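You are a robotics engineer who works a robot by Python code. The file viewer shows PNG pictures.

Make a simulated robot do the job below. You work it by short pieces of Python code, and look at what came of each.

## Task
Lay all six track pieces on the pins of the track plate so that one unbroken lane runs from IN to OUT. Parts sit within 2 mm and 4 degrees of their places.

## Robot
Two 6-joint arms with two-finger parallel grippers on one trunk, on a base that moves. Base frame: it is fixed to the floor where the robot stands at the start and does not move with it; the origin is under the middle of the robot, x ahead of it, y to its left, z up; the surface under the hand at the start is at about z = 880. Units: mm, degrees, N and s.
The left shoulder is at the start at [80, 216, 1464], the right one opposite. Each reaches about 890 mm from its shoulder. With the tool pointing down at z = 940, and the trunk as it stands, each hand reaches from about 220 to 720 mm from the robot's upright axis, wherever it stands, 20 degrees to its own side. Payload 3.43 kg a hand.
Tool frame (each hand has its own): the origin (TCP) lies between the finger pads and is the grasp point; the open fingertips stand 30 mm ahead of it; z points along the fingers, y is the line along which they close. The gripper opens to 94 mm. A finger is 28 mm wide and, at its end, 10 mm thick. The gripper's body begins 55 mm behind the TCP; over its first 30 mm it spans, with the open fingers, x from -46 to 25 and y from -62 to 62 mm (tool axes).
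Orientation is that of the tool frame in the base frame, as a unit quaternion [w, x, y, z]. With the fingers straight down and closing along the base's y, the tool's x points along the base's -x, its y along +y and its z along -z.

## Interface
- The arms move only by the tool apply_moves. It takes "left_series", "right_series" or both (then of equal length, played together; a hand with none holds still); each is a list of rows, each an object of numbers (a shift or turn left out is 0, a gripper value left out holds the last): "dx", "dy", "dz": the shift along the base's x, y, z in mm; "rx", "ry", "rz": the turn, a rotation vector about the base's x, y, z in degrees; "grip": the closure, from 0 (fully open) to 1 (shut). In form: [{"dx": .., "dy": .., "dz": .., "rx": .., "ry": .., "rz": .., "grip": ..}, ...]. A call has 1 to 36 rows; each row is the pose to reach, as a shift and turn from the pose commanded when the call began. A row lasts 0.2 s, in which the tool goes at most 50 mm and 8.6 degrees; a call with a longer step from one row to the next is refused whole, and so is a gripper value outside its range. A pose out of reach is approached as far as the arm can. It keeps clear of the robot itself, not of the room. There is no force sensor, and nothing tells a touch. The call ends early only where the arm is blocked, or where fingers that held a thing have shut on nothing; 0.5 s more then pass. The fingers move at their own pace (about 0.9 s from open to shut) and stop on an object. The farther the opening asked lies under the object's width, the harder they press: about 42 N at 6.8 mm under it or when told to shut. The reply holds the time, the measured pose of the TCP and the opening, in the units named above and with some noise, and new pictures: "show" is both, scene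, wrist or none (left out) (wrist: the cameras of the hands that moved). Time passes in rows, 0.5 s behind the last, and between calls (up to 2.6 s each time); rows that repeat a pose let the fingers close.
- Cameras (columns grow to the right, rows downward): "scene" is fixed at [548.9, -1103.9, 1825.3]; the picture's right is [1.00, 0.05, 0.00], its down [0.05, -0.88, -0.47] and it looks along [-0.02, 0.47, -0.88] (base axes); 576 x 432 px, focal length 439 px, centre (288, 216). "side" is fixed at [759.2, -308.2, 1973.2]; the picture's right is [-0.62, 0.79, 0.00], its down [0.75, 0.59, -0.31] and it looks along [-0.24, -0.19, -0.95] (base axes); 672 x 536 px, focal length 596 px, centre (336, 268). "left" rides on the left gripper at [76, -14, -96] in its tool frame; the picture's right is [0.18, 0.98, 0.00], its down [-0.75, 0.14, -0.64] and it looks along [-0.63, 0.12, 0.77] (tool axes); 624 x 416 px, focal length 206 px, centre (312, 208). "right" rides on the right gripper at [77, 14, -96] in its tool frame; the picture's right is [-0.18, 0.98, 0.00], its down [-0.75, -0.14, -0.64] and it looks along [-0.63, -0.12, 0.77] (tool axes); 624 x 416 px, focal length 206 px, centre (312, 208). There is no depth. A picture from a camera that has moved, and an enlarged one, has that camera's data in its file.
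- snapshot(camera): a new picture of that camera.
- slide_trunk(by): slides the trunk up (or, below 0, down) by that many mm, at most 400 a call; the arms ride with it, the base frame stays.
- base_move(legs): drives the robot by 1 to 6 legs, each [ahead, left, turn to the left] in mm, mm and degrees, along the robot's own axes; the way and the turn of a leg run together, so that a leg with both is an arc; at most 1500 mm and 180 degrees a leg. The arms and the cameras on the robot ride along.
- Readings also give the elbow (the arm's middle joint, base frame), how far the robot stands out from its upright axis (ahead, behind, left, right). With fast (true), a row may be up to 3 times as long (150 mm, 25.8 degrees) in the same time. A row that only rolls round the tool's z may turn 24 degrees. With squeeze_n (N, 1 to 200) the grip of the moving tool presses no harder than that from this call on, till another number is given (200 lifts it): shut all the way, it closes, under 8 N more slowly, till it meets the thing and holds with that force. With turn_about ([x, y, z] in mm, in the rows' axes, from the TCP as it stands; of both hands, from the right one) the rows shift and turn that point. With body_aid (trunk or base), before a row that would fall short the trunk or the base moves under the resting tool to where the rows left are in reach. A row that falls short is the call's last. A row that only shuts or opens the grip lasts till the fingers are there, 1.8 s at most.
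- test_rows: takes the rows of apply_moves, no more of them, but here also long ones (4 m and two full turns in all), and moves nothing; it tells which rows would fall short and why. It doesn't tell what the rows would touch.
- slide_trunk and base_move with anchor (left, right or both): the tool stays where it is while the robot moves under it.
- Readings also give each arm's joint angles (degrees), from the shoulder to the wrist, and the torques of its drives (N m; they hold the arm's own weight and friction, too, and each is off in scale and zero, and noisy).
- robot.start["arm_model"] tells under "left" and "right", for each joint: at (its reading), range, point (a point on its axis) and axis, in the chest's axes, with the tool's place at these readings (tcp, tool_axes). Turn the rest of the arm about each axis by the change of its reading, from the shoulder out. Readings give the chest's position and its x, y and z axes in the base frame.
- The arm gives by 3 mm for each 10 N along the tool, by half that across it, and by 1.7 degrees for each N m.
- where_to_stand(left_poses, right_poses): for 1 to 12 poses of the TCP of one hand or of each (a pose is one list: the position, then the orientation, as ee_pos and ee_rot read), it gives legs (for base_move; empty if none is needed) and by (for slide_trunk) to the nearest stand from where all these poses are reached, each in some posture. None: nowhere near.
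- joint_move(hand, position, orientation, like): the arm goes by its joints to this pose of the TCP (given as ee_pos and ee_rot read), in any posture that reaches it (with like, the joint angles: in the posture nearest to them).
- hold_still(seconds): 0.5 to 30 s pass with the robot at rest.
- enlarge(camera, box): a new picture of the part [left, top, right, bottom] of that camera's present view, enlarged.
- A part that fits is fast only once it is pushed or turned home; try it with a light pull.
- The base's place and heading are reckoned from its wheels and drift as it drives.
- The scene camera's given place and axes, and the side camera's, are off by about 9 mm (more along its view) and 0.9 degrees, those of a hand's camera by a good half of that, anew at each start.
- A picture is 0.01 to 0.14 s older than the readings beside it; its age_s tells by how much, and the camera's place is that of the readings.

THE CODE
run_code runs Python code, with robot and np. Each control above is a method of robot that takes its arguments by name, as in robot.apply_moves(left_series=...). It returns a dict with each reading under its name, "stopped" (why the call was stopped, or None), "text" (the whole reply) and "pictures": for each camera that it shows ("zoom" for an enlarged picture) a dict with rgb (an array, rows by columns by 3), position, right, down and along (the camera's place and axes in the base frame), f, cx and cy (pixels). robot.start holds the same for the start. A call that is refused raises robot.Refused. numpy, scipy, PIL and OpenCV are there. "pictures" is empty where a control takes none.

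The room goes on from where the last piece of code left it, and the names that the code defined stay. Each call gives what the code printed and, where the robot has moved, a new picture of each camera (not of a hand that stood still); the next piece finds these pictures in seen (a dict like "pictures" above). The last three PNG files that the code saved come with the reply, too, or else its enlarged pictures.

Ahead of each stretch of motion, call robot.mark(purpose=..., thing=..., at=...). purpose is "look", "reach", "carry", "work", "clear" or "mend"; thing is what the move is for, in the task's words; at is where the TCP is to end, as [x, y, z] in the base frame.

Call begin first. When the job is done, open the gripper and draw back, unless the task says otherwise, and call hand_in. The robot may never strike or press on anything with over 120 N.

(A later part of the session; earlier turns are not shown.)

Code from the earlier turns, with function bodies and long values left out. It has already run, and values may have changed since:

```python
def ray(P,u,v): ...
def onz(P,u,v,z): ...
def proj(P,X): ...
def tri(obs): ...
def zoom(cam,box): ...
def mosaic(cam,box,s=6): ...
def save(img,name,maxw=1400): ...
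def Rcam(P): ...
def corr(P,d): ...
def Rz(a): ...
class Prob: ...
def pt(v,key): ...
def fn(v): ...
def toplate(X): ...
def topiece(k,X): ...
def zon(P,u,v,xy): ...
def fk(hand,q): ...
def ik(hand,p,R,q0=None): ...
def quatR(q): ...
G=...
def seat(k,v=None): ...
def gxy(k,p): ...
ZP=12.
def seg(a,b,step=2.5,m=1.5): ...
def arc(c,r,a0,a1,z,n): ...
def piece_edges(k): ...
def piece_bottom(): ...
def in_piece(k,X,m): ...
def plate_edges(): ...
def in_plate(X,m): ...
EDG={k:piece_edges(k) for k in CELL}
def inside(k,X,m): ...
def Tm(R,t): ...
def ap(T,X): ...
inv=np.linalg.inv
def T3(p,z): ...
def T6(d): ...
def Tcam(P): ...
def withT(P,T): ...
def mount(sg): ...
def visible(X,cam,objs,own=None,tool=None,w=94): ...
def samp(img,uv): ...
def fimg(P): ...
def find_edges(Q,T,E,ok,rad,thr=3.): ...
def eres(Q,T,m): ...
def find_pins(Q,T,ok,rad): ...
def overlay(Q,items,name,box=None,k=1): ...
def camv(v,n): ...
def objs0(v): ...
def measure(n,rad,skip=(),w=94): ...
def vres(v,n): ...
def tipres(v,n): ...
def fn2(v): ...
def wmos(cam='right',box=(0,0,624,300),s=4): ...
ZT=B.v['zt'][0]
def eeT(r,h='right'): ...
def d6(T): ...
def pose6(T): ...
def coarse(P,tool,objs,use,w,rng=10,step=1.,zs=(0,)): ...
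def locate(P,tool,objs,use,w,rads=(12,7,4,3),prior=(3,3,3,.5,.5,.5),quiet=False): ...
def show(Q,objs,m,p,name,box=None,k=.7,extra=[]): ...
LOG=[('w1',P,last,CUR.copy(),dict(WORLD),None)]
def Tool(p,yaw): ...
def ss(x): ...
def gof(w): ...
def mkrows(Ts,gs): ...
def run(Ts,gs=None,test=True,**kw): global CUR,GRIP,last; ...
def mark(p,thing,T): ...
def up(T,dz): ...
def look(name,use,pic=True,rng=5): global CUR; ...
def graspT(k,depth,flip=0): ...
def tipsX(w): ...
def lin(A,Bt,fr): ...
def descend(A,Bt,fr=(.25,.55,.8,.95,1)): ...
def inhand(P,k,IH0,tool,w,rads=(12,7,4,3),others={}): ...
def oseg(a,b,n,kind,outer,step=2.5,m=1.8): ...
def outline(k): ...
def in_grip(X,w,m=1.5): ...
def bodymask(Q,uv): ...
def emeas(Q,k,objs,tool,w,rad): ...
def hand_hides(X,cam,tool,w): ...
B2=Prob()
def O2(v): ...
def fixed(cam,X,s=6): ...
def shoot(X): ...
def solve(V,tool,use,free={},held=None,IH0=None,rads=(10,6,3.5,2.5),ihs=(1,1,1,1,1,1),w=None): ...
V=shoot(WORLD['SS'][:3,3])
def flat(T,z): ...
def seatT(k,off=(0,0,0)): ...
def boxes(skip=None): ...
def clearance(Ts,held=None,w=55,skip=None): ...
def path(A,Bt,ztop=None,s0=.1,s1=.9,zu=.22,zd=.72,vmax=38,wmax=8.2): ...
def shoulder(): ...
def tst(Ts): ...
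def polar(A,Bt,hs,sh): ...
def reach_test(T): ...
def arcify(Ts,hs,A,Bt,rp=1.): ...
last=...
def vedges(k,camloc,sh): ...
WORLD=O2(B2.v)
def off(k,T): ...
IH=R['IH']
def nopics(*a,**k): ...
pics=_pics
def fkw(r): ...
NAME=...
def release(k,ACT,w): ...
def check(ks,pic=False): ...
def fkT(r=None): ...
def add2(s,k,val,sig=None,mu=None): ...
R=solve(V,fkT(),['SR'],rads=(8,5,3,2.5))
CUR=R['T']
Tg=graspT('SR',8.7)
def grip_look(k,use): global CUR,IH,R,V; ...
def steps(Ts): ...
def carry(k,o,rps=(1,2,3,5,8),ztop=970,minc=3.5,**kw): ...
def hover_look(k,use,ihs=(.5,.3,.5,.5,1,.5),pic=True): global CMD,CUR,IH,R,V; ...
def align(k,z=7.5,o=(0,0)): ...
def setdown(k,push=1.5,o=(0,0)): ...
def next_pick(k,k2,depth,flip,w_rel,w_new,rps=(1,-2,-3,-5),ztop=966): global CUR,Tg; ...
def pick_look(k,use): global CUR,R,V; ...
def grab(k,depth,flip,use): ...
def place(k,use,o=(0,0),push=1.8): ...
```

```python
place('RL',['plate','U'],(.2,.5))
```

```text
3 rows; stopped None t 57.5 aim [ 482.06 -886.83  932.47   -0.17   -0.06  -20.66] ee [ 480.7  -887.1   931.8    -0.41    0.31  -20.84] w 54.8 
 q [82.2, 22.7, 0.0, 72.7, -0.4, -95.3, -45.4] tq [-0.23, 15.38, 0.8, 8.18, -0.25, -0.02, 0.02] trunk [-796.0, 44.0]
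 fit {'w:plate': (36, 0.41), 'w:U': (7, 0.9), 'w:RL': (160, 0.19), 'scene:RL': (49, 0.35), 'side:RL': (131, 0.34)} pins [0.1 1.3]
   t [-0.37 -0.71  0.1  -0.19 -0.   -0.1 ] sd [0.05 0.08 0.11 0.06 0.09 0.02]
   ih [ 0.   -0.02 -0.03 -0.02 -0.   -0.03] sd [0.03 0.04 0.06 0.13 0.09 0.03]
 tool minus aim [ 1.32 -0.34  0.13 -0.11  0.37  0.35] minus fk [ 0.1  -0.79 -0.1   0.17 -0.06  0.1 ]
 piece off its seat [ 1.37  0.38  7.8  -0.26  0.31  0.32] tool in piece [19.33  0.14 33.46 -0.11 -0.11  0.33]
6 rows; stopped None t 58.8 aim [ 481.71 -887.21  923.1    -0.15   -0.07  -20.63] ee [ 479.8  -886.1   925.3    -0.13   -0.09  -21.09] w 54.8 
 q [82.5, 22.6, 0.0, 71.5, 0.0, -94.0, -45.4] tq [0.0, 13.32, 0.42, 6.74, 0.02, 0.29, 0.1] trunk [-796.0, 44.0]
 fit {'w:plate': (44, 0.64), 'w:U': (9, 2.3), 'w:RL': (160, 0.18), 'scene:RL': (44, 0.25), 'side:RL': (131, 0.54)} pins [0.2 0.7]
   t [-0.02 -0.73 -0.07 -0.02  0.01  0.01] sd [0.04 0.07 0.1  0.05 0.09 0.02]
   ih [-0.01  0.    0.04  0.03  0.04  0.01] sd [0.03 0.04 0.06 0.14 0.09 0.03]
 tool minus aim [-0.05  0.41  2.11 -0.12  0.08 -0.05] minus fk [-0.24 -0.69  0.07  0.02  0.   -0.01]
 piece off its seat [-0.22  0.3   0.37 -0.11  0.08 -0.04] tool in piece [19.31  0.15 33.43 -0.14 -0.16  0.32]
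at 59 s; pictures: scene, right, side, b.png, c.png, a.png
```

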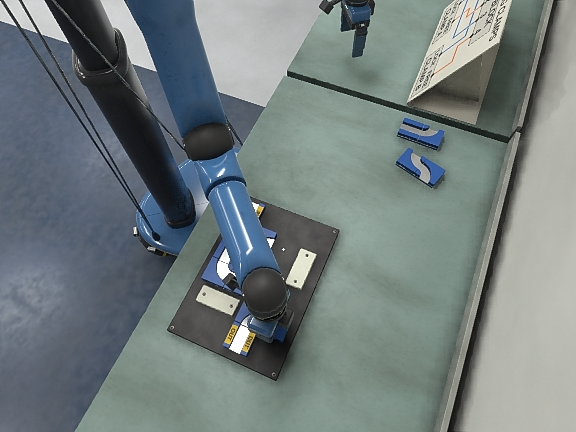

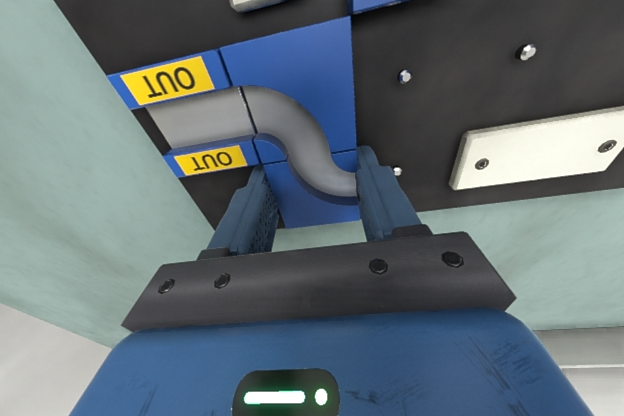

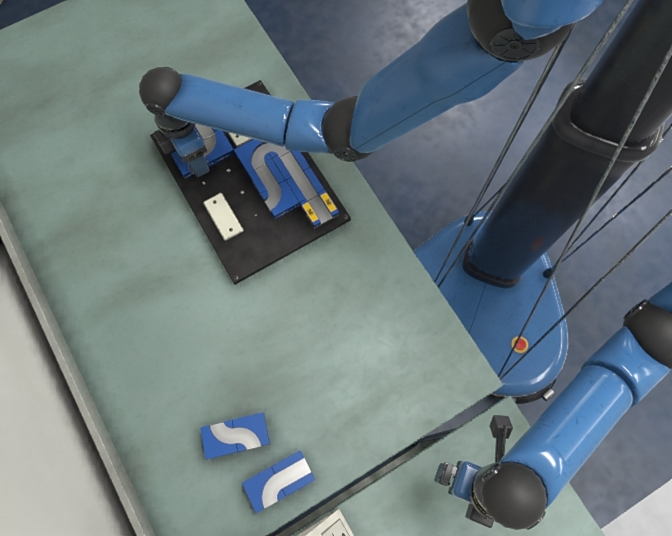

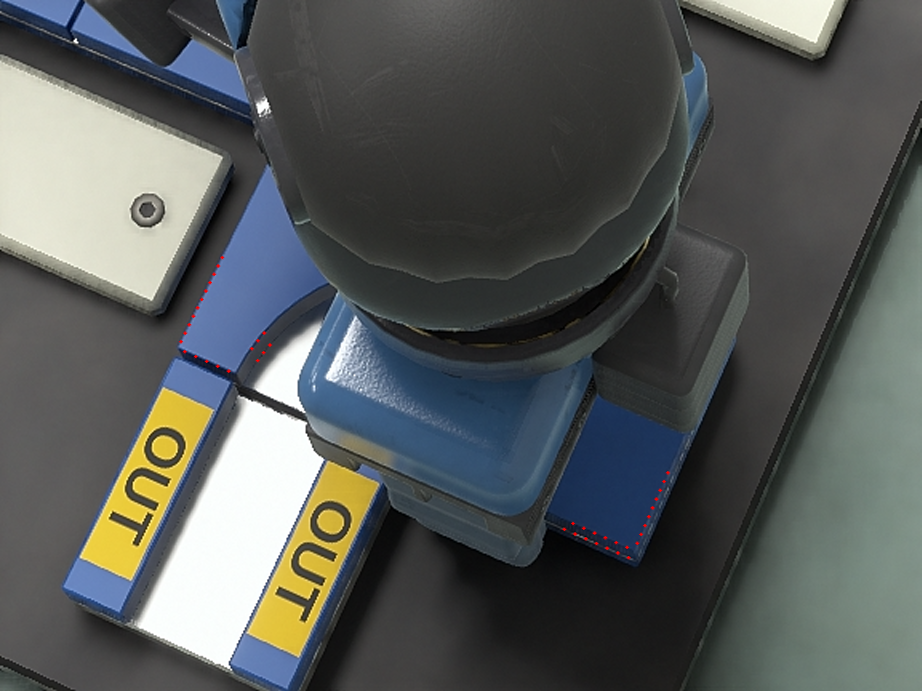

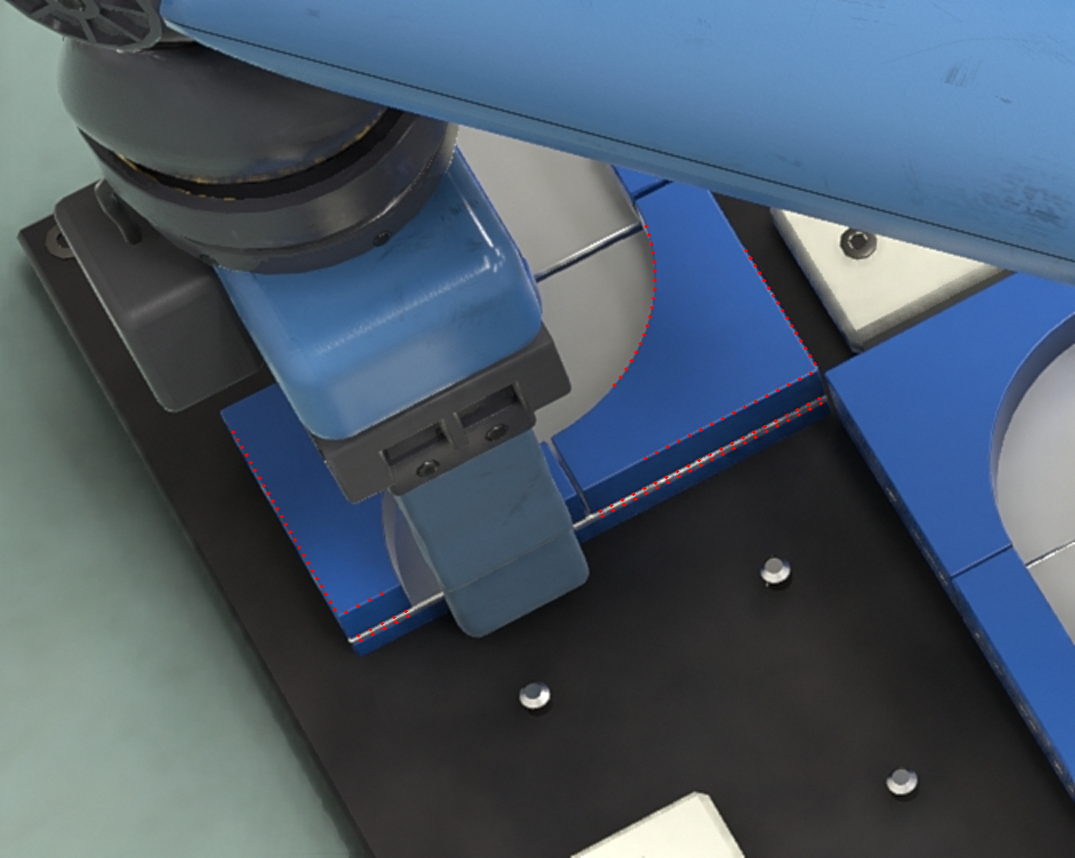

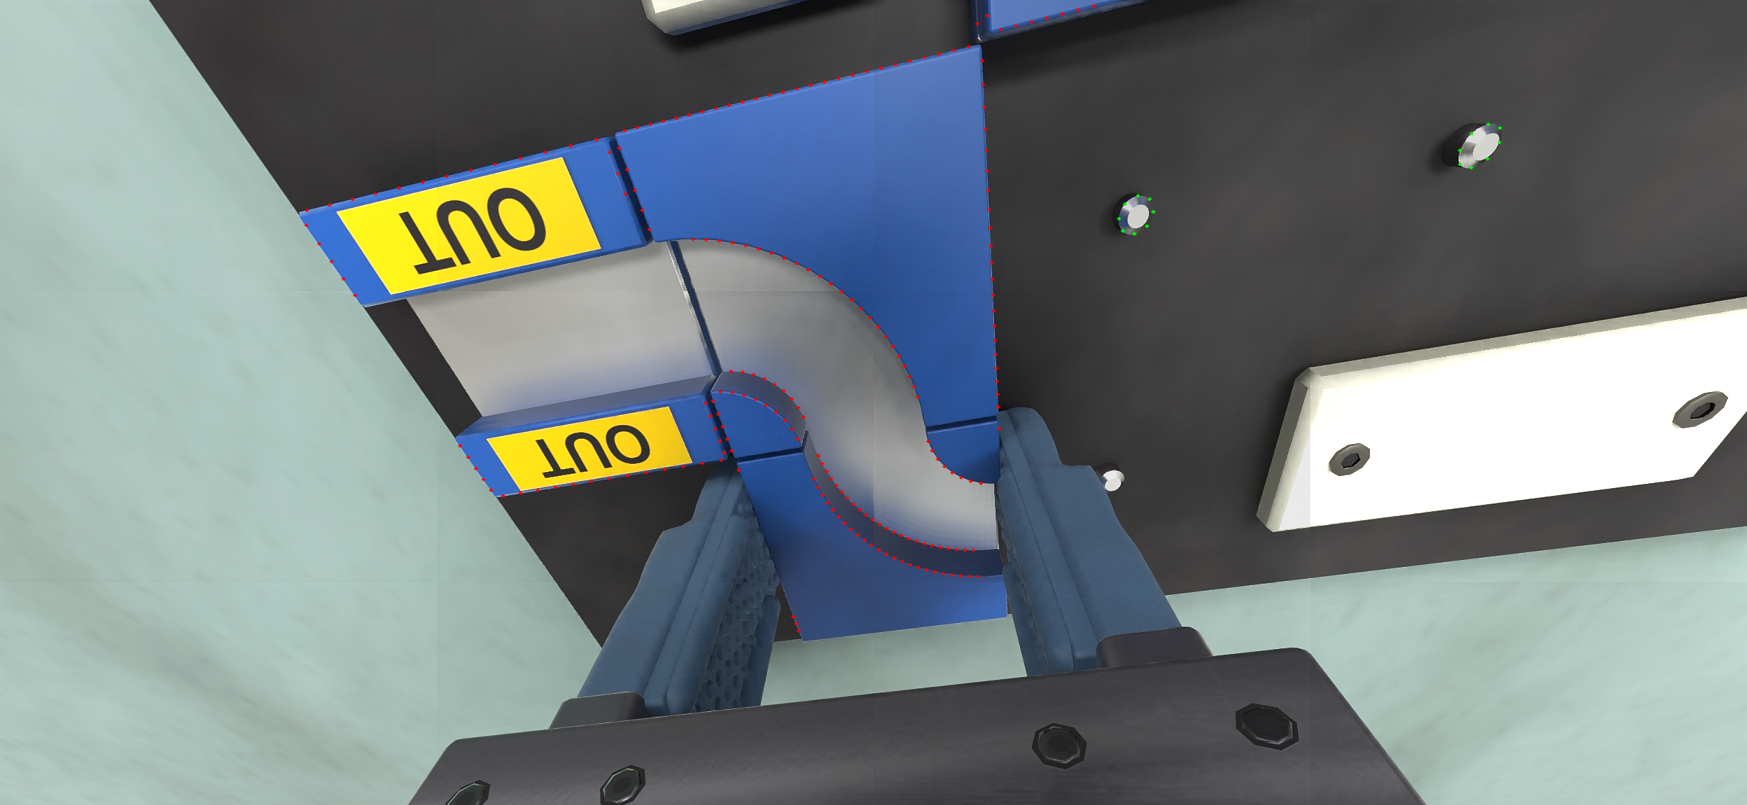

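```python
def next_pick(k,k2,depth,flip,w_rel,w_new,rps=(1,-2,-3,-5),ztop=964):
    global CUR,Tg
    WORLD[k]=flat(R['O'][k],ZT+ZP+.3)
    ACT=R['T'].copy();CUR=up(ACT,CMD[2,3]-ACT[2,3])
    Tg=graspT(k2,depth,flip);Th=up(Tg,depth+11)
    Ts,hs=path(ACT,Th,ztop=ztop,s0=.15,vmax=42)
    tr=tst([ACT]+Ts+[Tg,up(Tg,-3)])
    print(tr,clearance(Ts,None,max(w_rel,w_new)),steps(Ts),[np.round(T[:3,3]-ACT[:3,3],1) for T in Ts[:3]])
    if tr.startswith('every') and steps(Ts)<49:
        release(k,ACT,w_rel)
        mark('reach',NAME[k2],Tg)
        n=max(1,min(5,int(abs(w_new-w_rel)/4)))
        run(Ts,[gof(w_rel+(w_new-w_rel)*np.clip((i-4)/n,0,1)) for i in range(len(Ts))])
G['LR']=((-9,20.1),(2.5,2),0)
next_pick('RL','LR',8.2,0,66,22.5)
```

```text
every row is in reach [(2.3, 'plate'), (5.4, 'RL'), (12.2, 'RL'), (23.9, 'RL'), (23.9, 'RL'), (32.4, 'blank'), (32.7, 'blank'), (35.4, 'blank'), (41.4, 'blank'), (43.7, 'plate'), (48.6, 'plate'), (62.0, 'plate'), (59.7, 'LR'), (36.8, 'LR'), (35.3, 'LR'), (30.6, 'LR'), (22.9, 'LR'), (14.1, 'LR'), (11.0, 'LR')] 40.26584750067853 [array([0., 0., 7.]), array([ 0. ,  0. , 24.2]), array([14.4, 17.5, 38.8])]
2 rows; stopped None t 59.7 aim [ 481.66 -886.8   924.71   -0.26    0.02  -20.68] ee [ 479.9  -884.9   923.1    -0.02   -0.11  -21.09] w 65.5 
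 q [82.6, 22.7, 0.0, 71.3, 0.1, -93.9, -45.4] tq [-0.22, 14.38, 0.12, 8.09, -0.21, 0.08, 0.03] trunk [-796.0, 44.0]
19 rows; stopped None t 63.8 aim [ 840.77 -449.98  938.94   -0.      0.    -38.47] ee [ 838.8  -450.7   938.5    -0.11   -0.32  -38.9 ] w 22.4 
 q [17.8, 35.3, 0.0, 52.9, -0.1, -88.0, 37.2] tq [0.59, 17.62, 0.48, 7.56, -0.1, 0.1, 0.02] trunk [-796.0, 44.0]
at 64 s; pictures: scene, right, side
```

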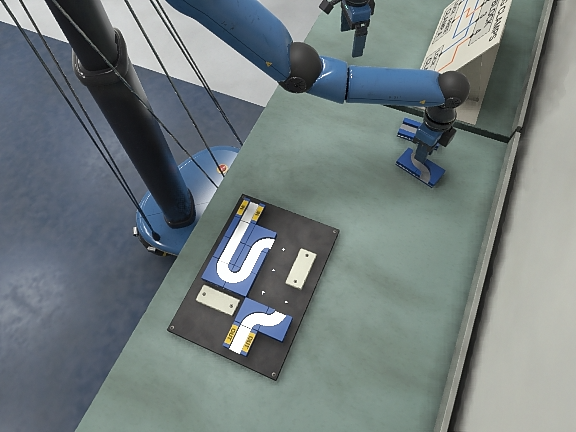

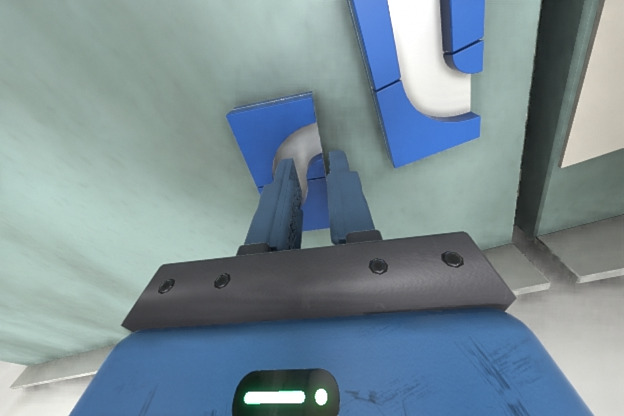

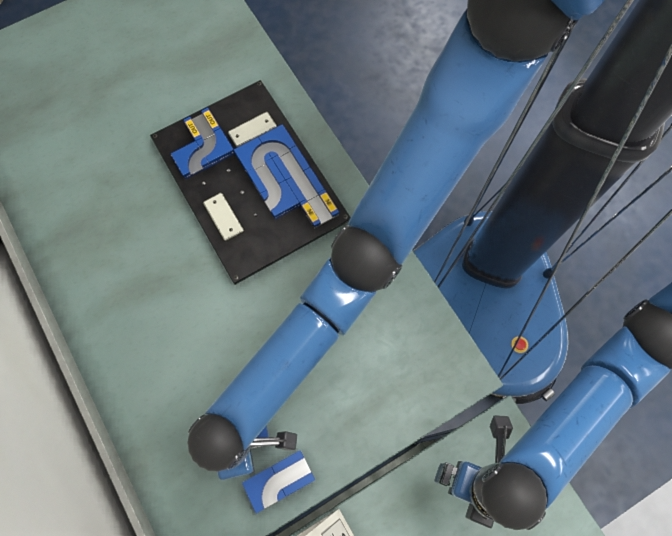

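```python
if np.linalg.norm(CUR[:2,3]-Tg[:2,3])<10:
    check(['SS','SR','U','RL'])
    pick_look('LR',['SL','LR'])
```

```text
SS off seat [ 0.37  0.33  0.46 -0.32 -0.65 -0.07] [(242, 0.18), (236, 0.39)]
SR off seat [ 0.15 -0.43  0.87 -0.55 -0.47  0.18] [(266, 0.3), (265, 0.28)]
U off seat [-0.12  0.14  0.33 -0.32  0.05  0.25] [(260, 0.54), (225, 0.15)]
RL off seat [-0.14  0.27  0.36  0.04  0.09  0.  ] [(230, 0.58), (272, 0.3)]
 fit {'w:SL': (85, 0.63), 'w:LR': (124, 0.58), 'scene:LR': (267, 0.31)} pins []
   t [ 0.43  0.13 -0.56  0.05 -0.16 -0.35] sd [0.14 0.09 0.17 0.08 0.17 0.04]
   LR [ 0.35 -1.12  1.63 -0.01  0.02  0.02] sd [0.06 0.09 0.14 0.03 0.03 0.04]
 tool minus aim [-1.73  0.59  0.03 -0.4  -0.19  0.24] tool in piece [-11.07  20.61  59.53  -0.2   -0.4    0.22] minus fk [-0.26  0.37  0.56 -0.14 -0.1   0.35]
at 64 s; pictures: a.png
```

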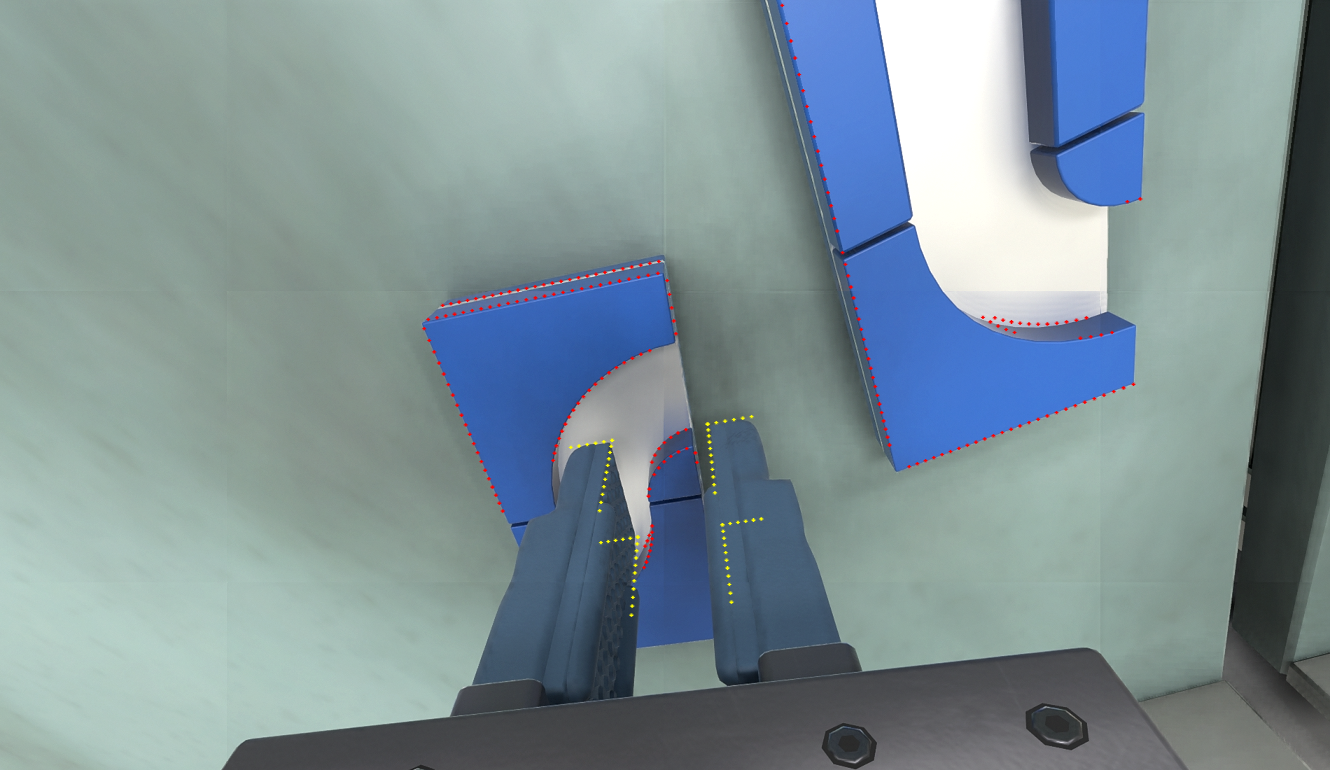

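```python
WORLD['LR']=T3(B2.v['p_LR'],ZT)
def pick_look(k,use,new=True):
    global CUR,R,V
    if new: V=shoot(WORLD[k][:3,3])
    w=last['right_gripper_width'];t1=fkT();D=coarse(V['w'],t1,WORLD,use,w,3,.5,np.arange(-3,3.1,.5));t1[:3,3]+=D;print(D)
    R=solve(V,t1,use,rads=(6,4,3,2.5));CUR=R['T']
    print(' tool in piece',pose6(inv(WORLD[k])@CUR),'minus fk',pose6(CUR)-pose6(fkT()))
    overlay(R['Q']['w'],[(ap(R['O'][kk],m[:,:3]),(255,0,0)) for (nn,kk),m in R['M'].items() if nn=='w']+[(ap(CUR,tipsX(w)),(255,255,0))],'a.png',[300,0,2200,1100],.8)
    overlay(V['scene'],[(ap(WORLD[k],EDG[k][:,:3]),(255,0,0)),(ap(CUR,tipsX(w)),(255,255,0))],'b.png',[130,60,450,340],3)
pick_look('LR',['SL','LR'],new=False)
```

```text
[0. 2. 1.]
 fit {'w:SL': (192, 0.26), 'w:LR': (125, 0.2)} pins []
   t [-0.04 -0.09  0.75 -0.24  0.02 -0.07] sd [0.06 0.05 0.07 0.05 0.06 0.02]
 tool in piece [-11.49  20.84  59.23   0.09  -0.21  -0.03] minus fk [-0.02  1.91  0.25  0.2  -0.13  0.08]
at 64 s; pictures: a.png, b.png
```

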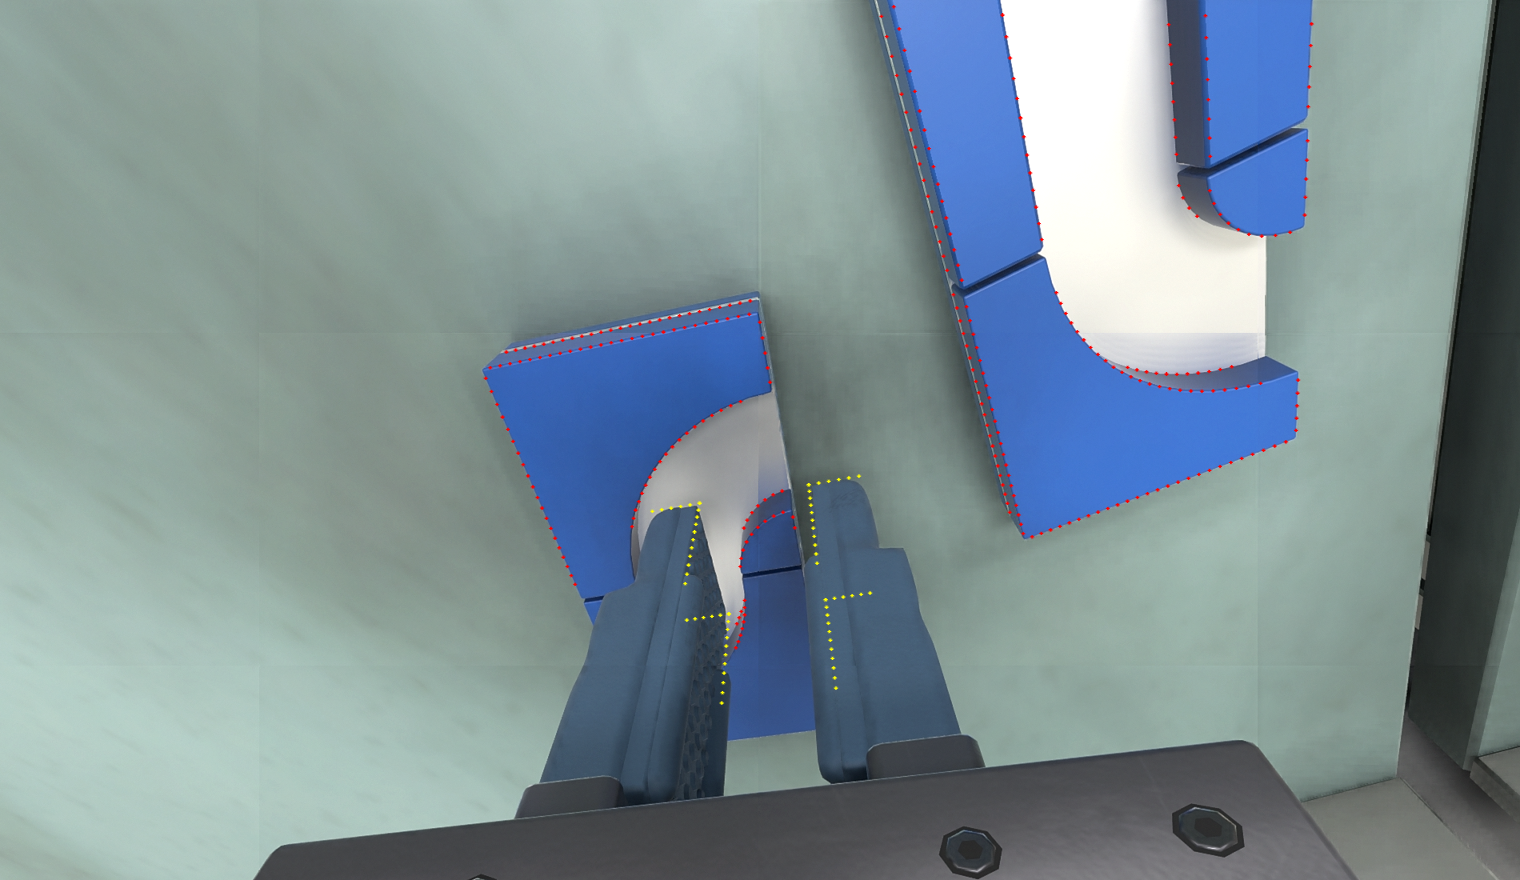

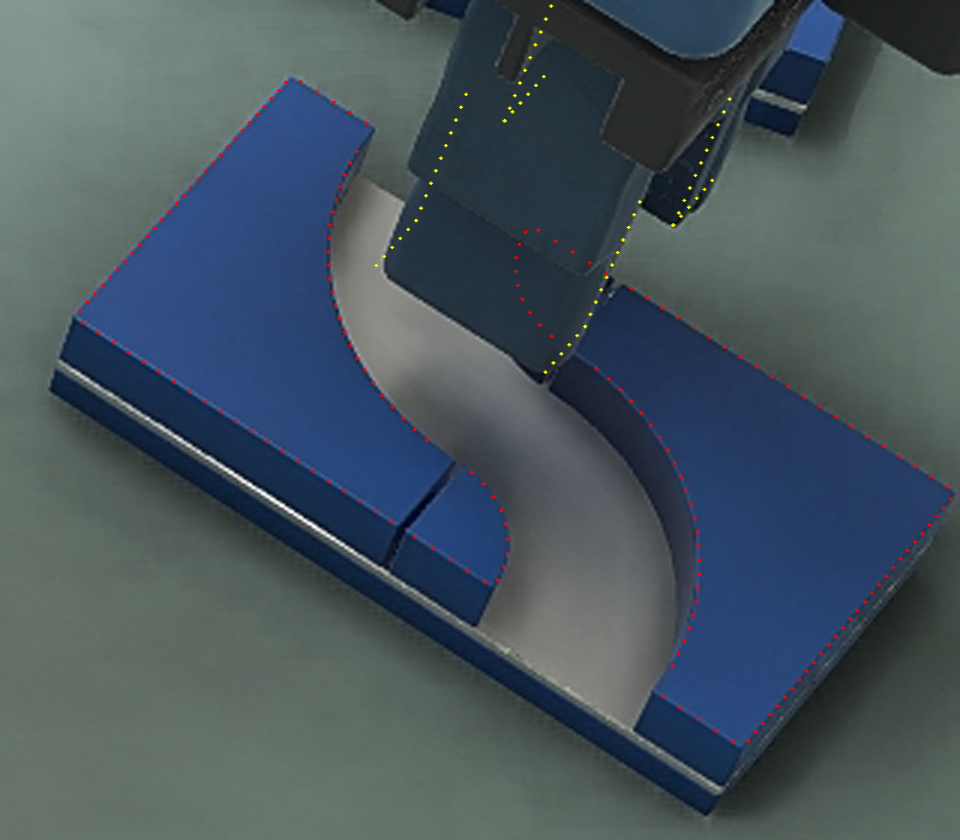

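```python
DFK=CUR[:3,3]-fkT()[:3,3]
def grip_look(k,use):
    global CUR,IH,R,V
    V=shoot(WORLD[k][:3,3]);aim=CUR.copy();t1=fkT();t1[:3,3]+=DFK
    R=solve(V,t1,use,held=k,IH0=inv(t1)@WORLD[k],ihs=(1,1,.7,.5,.5,2),rads=(14,10,6,3.5,2.5));CUR=R['T'];IH=R['IH']
    print(' tool minus aim',pose6(CUR)-pose6(aim),'moved on table',d6(inv(WORLD[k])@R['O'][k]),'tool in piece',pose6(inv(IH)))
    LOG.append((k+'_grip',V,last,CUR.copy(),dict(WORLD),IH.copy()));pics(R,[700,100,2000,1000],1.)
grab('LR',8.4,0,['SL'])
```

```text
6 rows; stopped None t 65.3 aim [ 840.77 -449.98  919.54   -0.      0.    -38.47] ee [ 841.3  -452.2   920.6    -0.07    0.15  -38.9 ] w 14.7 
 q [17.9, 37.1, 0.0, 46.5, -0.1, -83.7, 37.1] tq [-0.34, 17.69, 0.51, 7.19, -0.1, 0.02, -0.04] trunk [-796.0, 44.0]
 fit {'w:SL': (183, 0.33), 'w:LR': (112, 0.38), 'scene:LR': (227, 0.34)} pins []
   t [ 0.36 -0.7   1.68 -0.36  0.17 -0.12] sd [0.08 0.05 0.16 0.08 0.08 0.03]
   ih [ 0.7   1.7   1.45 -0.17  0.25  1.03] sd [0.06 0.07 0.11 0.2  0.13 0.07]
 tool minus aim [ 0.39  0.75 -0.09  0.14  0.12  0.03] moved on table [ 0.25  1.27 -0.38  0.2   0.42  1.15] tool in piece [-9.31 20.   40.25 -0.17 -0.24 -1.13]
at 65 s; pictures: scene, right, side, b.png, c.png, a.png
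```

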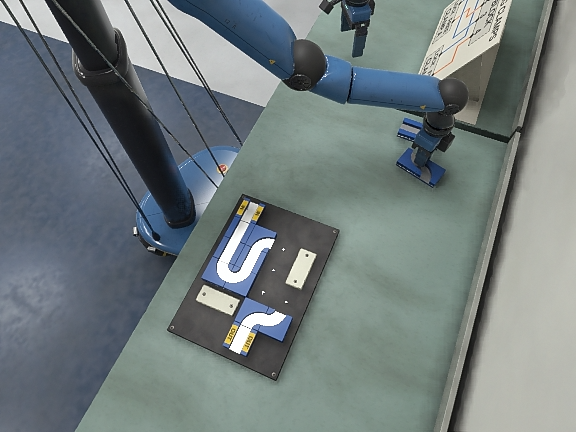

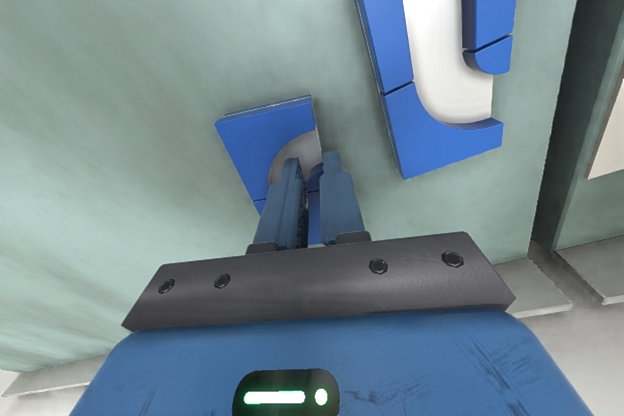

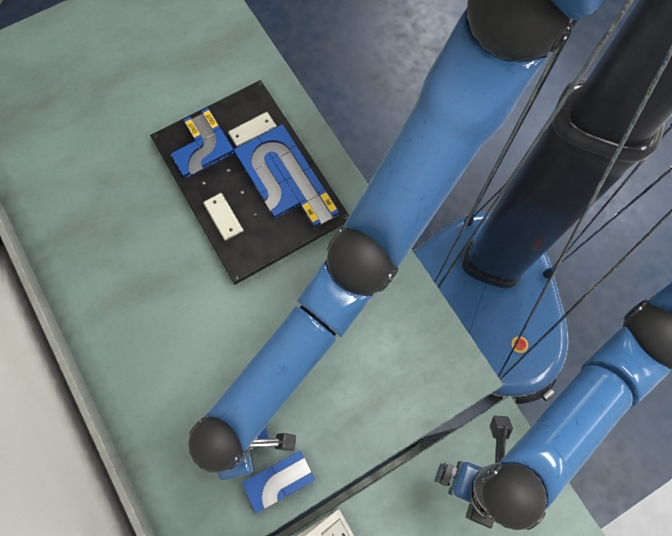

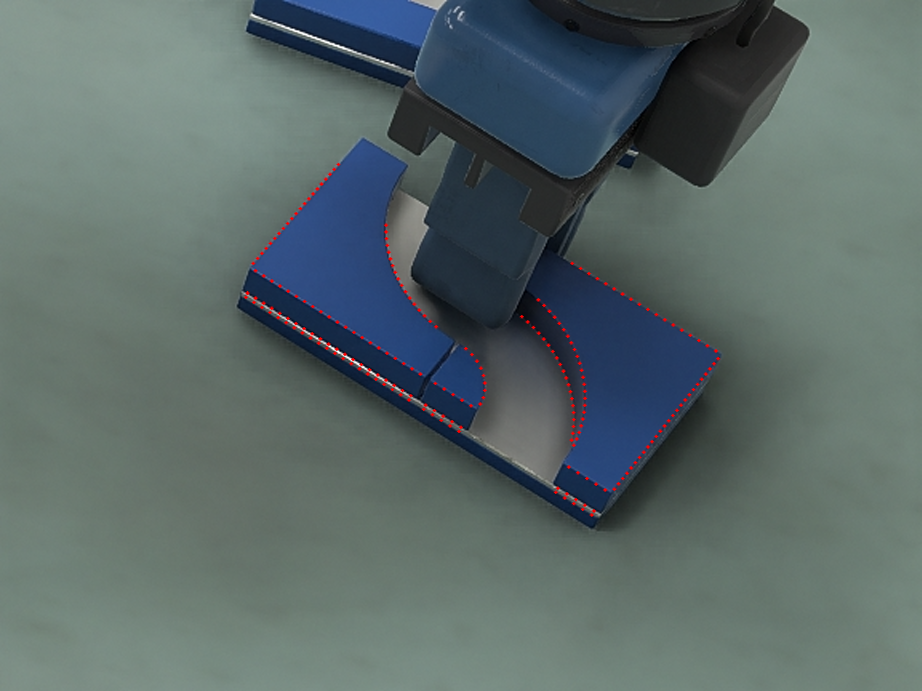

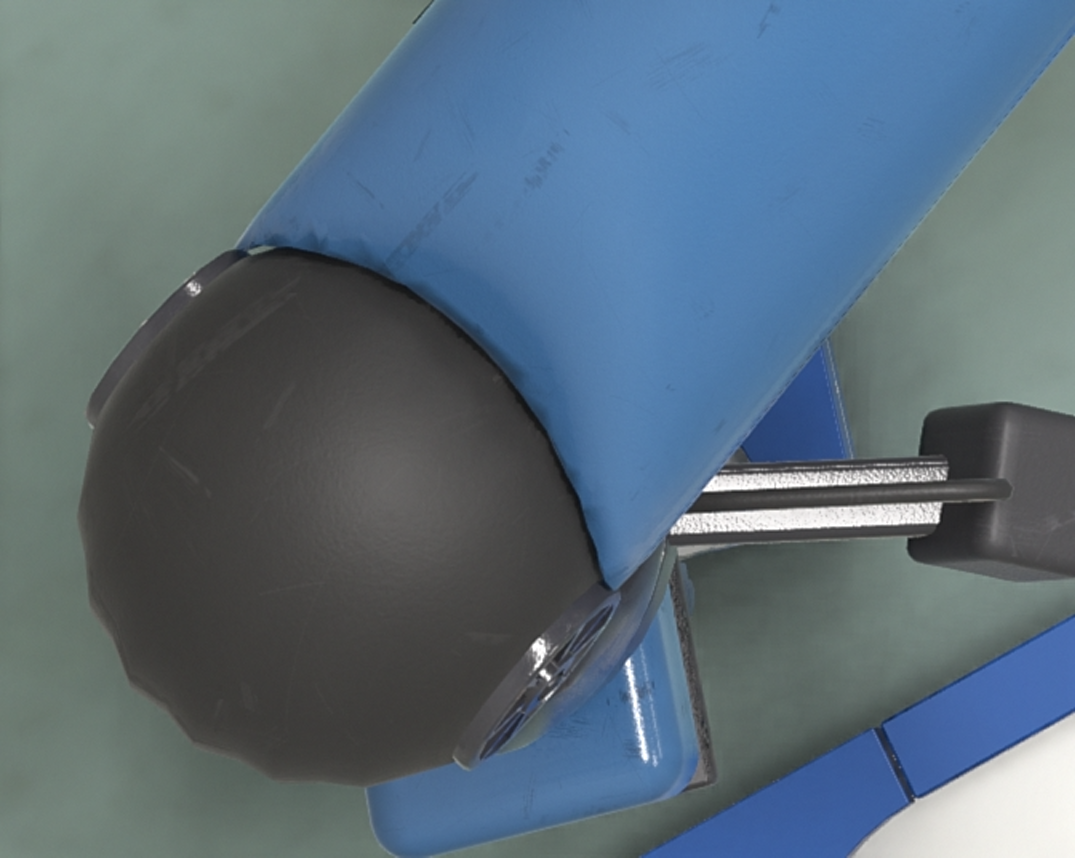

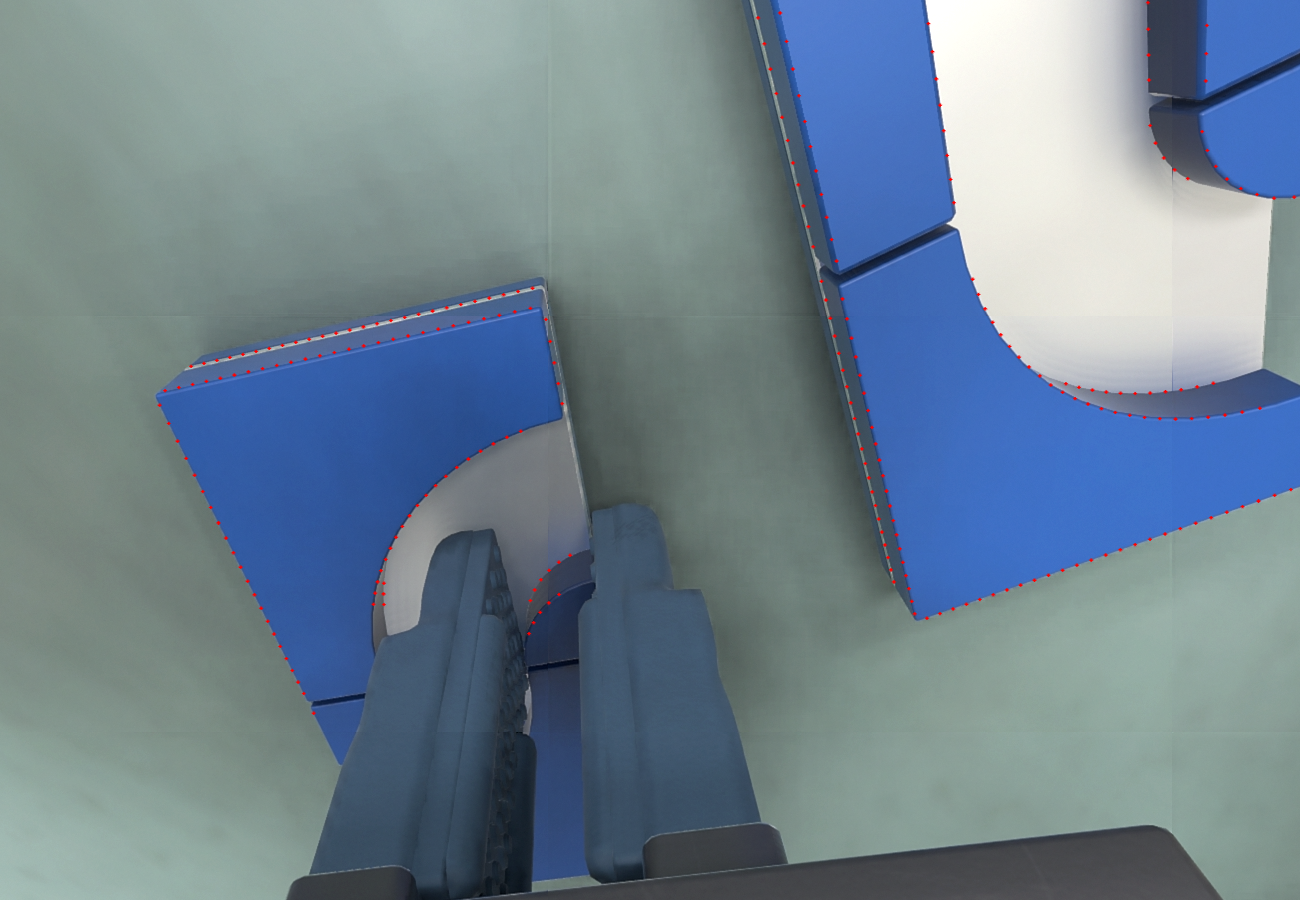

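```python
def carry(k,o,ztop=970,minc=3.5,**kw):
    Th=seatT(k,o)@inv(IH);Ts,hs=path(CUR,Th,ztop=ztop,**kw)
    tr=tst(Ts+[seatT(k,(0,0,-3))@inv(IH)])
    cl=clearance(Ts,k,last['right_gripper_width']);print(tr,cl,steps(Ts),[round(T[2,3]) for T in Ts])
    if tr.startswith('every') and min(cl)[0]>=minc and steps(Ts)<49:
        mark('carry',NAME[k],seatT(k)@inv(IH));run(Ts)
carry('LR',(5.5,8,15),s0=.08,s1=.88,zu=.2,zd=.76)
```

```text
every row is in reach [(31.5, 'SL'), (31.6, 'SL'), (37.7, 'SL'), (58.5, 'SL'), (90.2, 'SL'), (122.4, 'SL'), (98.5, 'plate'), (66.1, 'plate'), (41.5, 'plate'), (37.3, 'plate'), (37.2, 'plate'), (28.3, 'blank'), (28.3, 'blank'), (28.3, 'blank'), (28.3, 'blank'), (21.5, 'U'), (10.1, 'U'), (6.5, 'U'), (5.0, 'blank')] 36.86910144856434 [926, 942, 963, 970, 970, 970, 970, 970, 970, 970, 970, 970, 970, 970, 970, 968, 958, 950, 947]
19 rows; stopped None t 69.4 aim [ 490.09 -800.63  946.69   -0.24   -0.17  -22.08] ee [ 489.6  -803.9   948.6    -0.38   -0.16  -22.6 ] w 14.6 
 q [76.8, 10.8, 0.0, 92.8, 0.0, -103.1, -38.1] tq [-0.6, 10.93, 0.48, 8.46, -0.1, 0.19, 0.09] trunk [-796.0, 44.0]
at 69 s; pictures: scene, right, side
```

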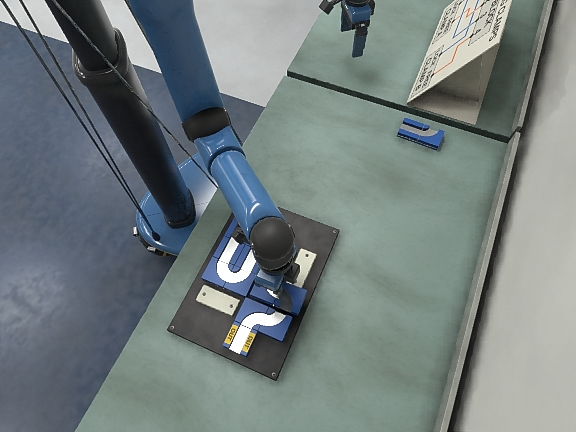

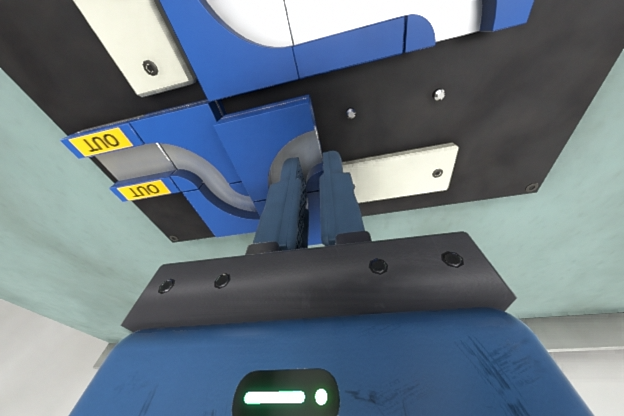

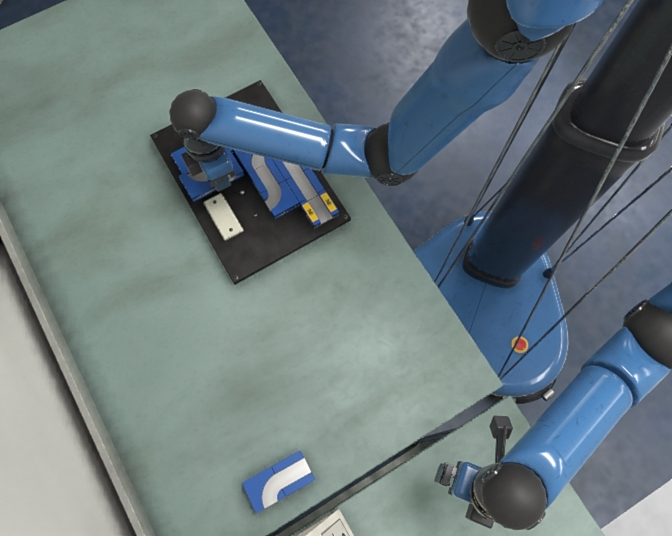

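```python
if np.linalg.norm((CUR@IH)[:2,3]-seatT('LR')[:2,3])<20:
    hover_look('LR',['plate','U','SR','RL'],ihs=(.5,.5,.5,1,2,2))
```

```text
fit {'w:plate': (43, 1.37), 'w:U': (78, 0.79), 'w:SR': (70, 0.58), 'w:RL': (190, 0.41), 'w:LR': (111, 0.35), 'scene:LR': (140, 0.6), 'side:LR': (107, 0.42)} pins [1.5 0.4]
   t [ 0.43 -0.14  0.37 -0.23  0.05 -0.14] sd [0.03 0.05 0.04 0.04 0.04 0.01]
   ih [ 1.   -0.31 -0.25 -0.19 -0.48  0.86] sd [0.05 0.06 0.08 0.22 0.12 0.05]
 tool minus aim [ 0.83 -2.72  2.29 -0.15 -0.06 -0.05] minus fk [-0.45  0.03 -0.37  0.23 -0.04  0.14]
 piece off its seat [ 8.3   5.36 17.1  -0.31 -0.59  0.81] tool in piece [-9.66 20.32 40.65  0.02  0.24 -1.99]
at 69 s; pictures: b.png, c.png, a.png
```

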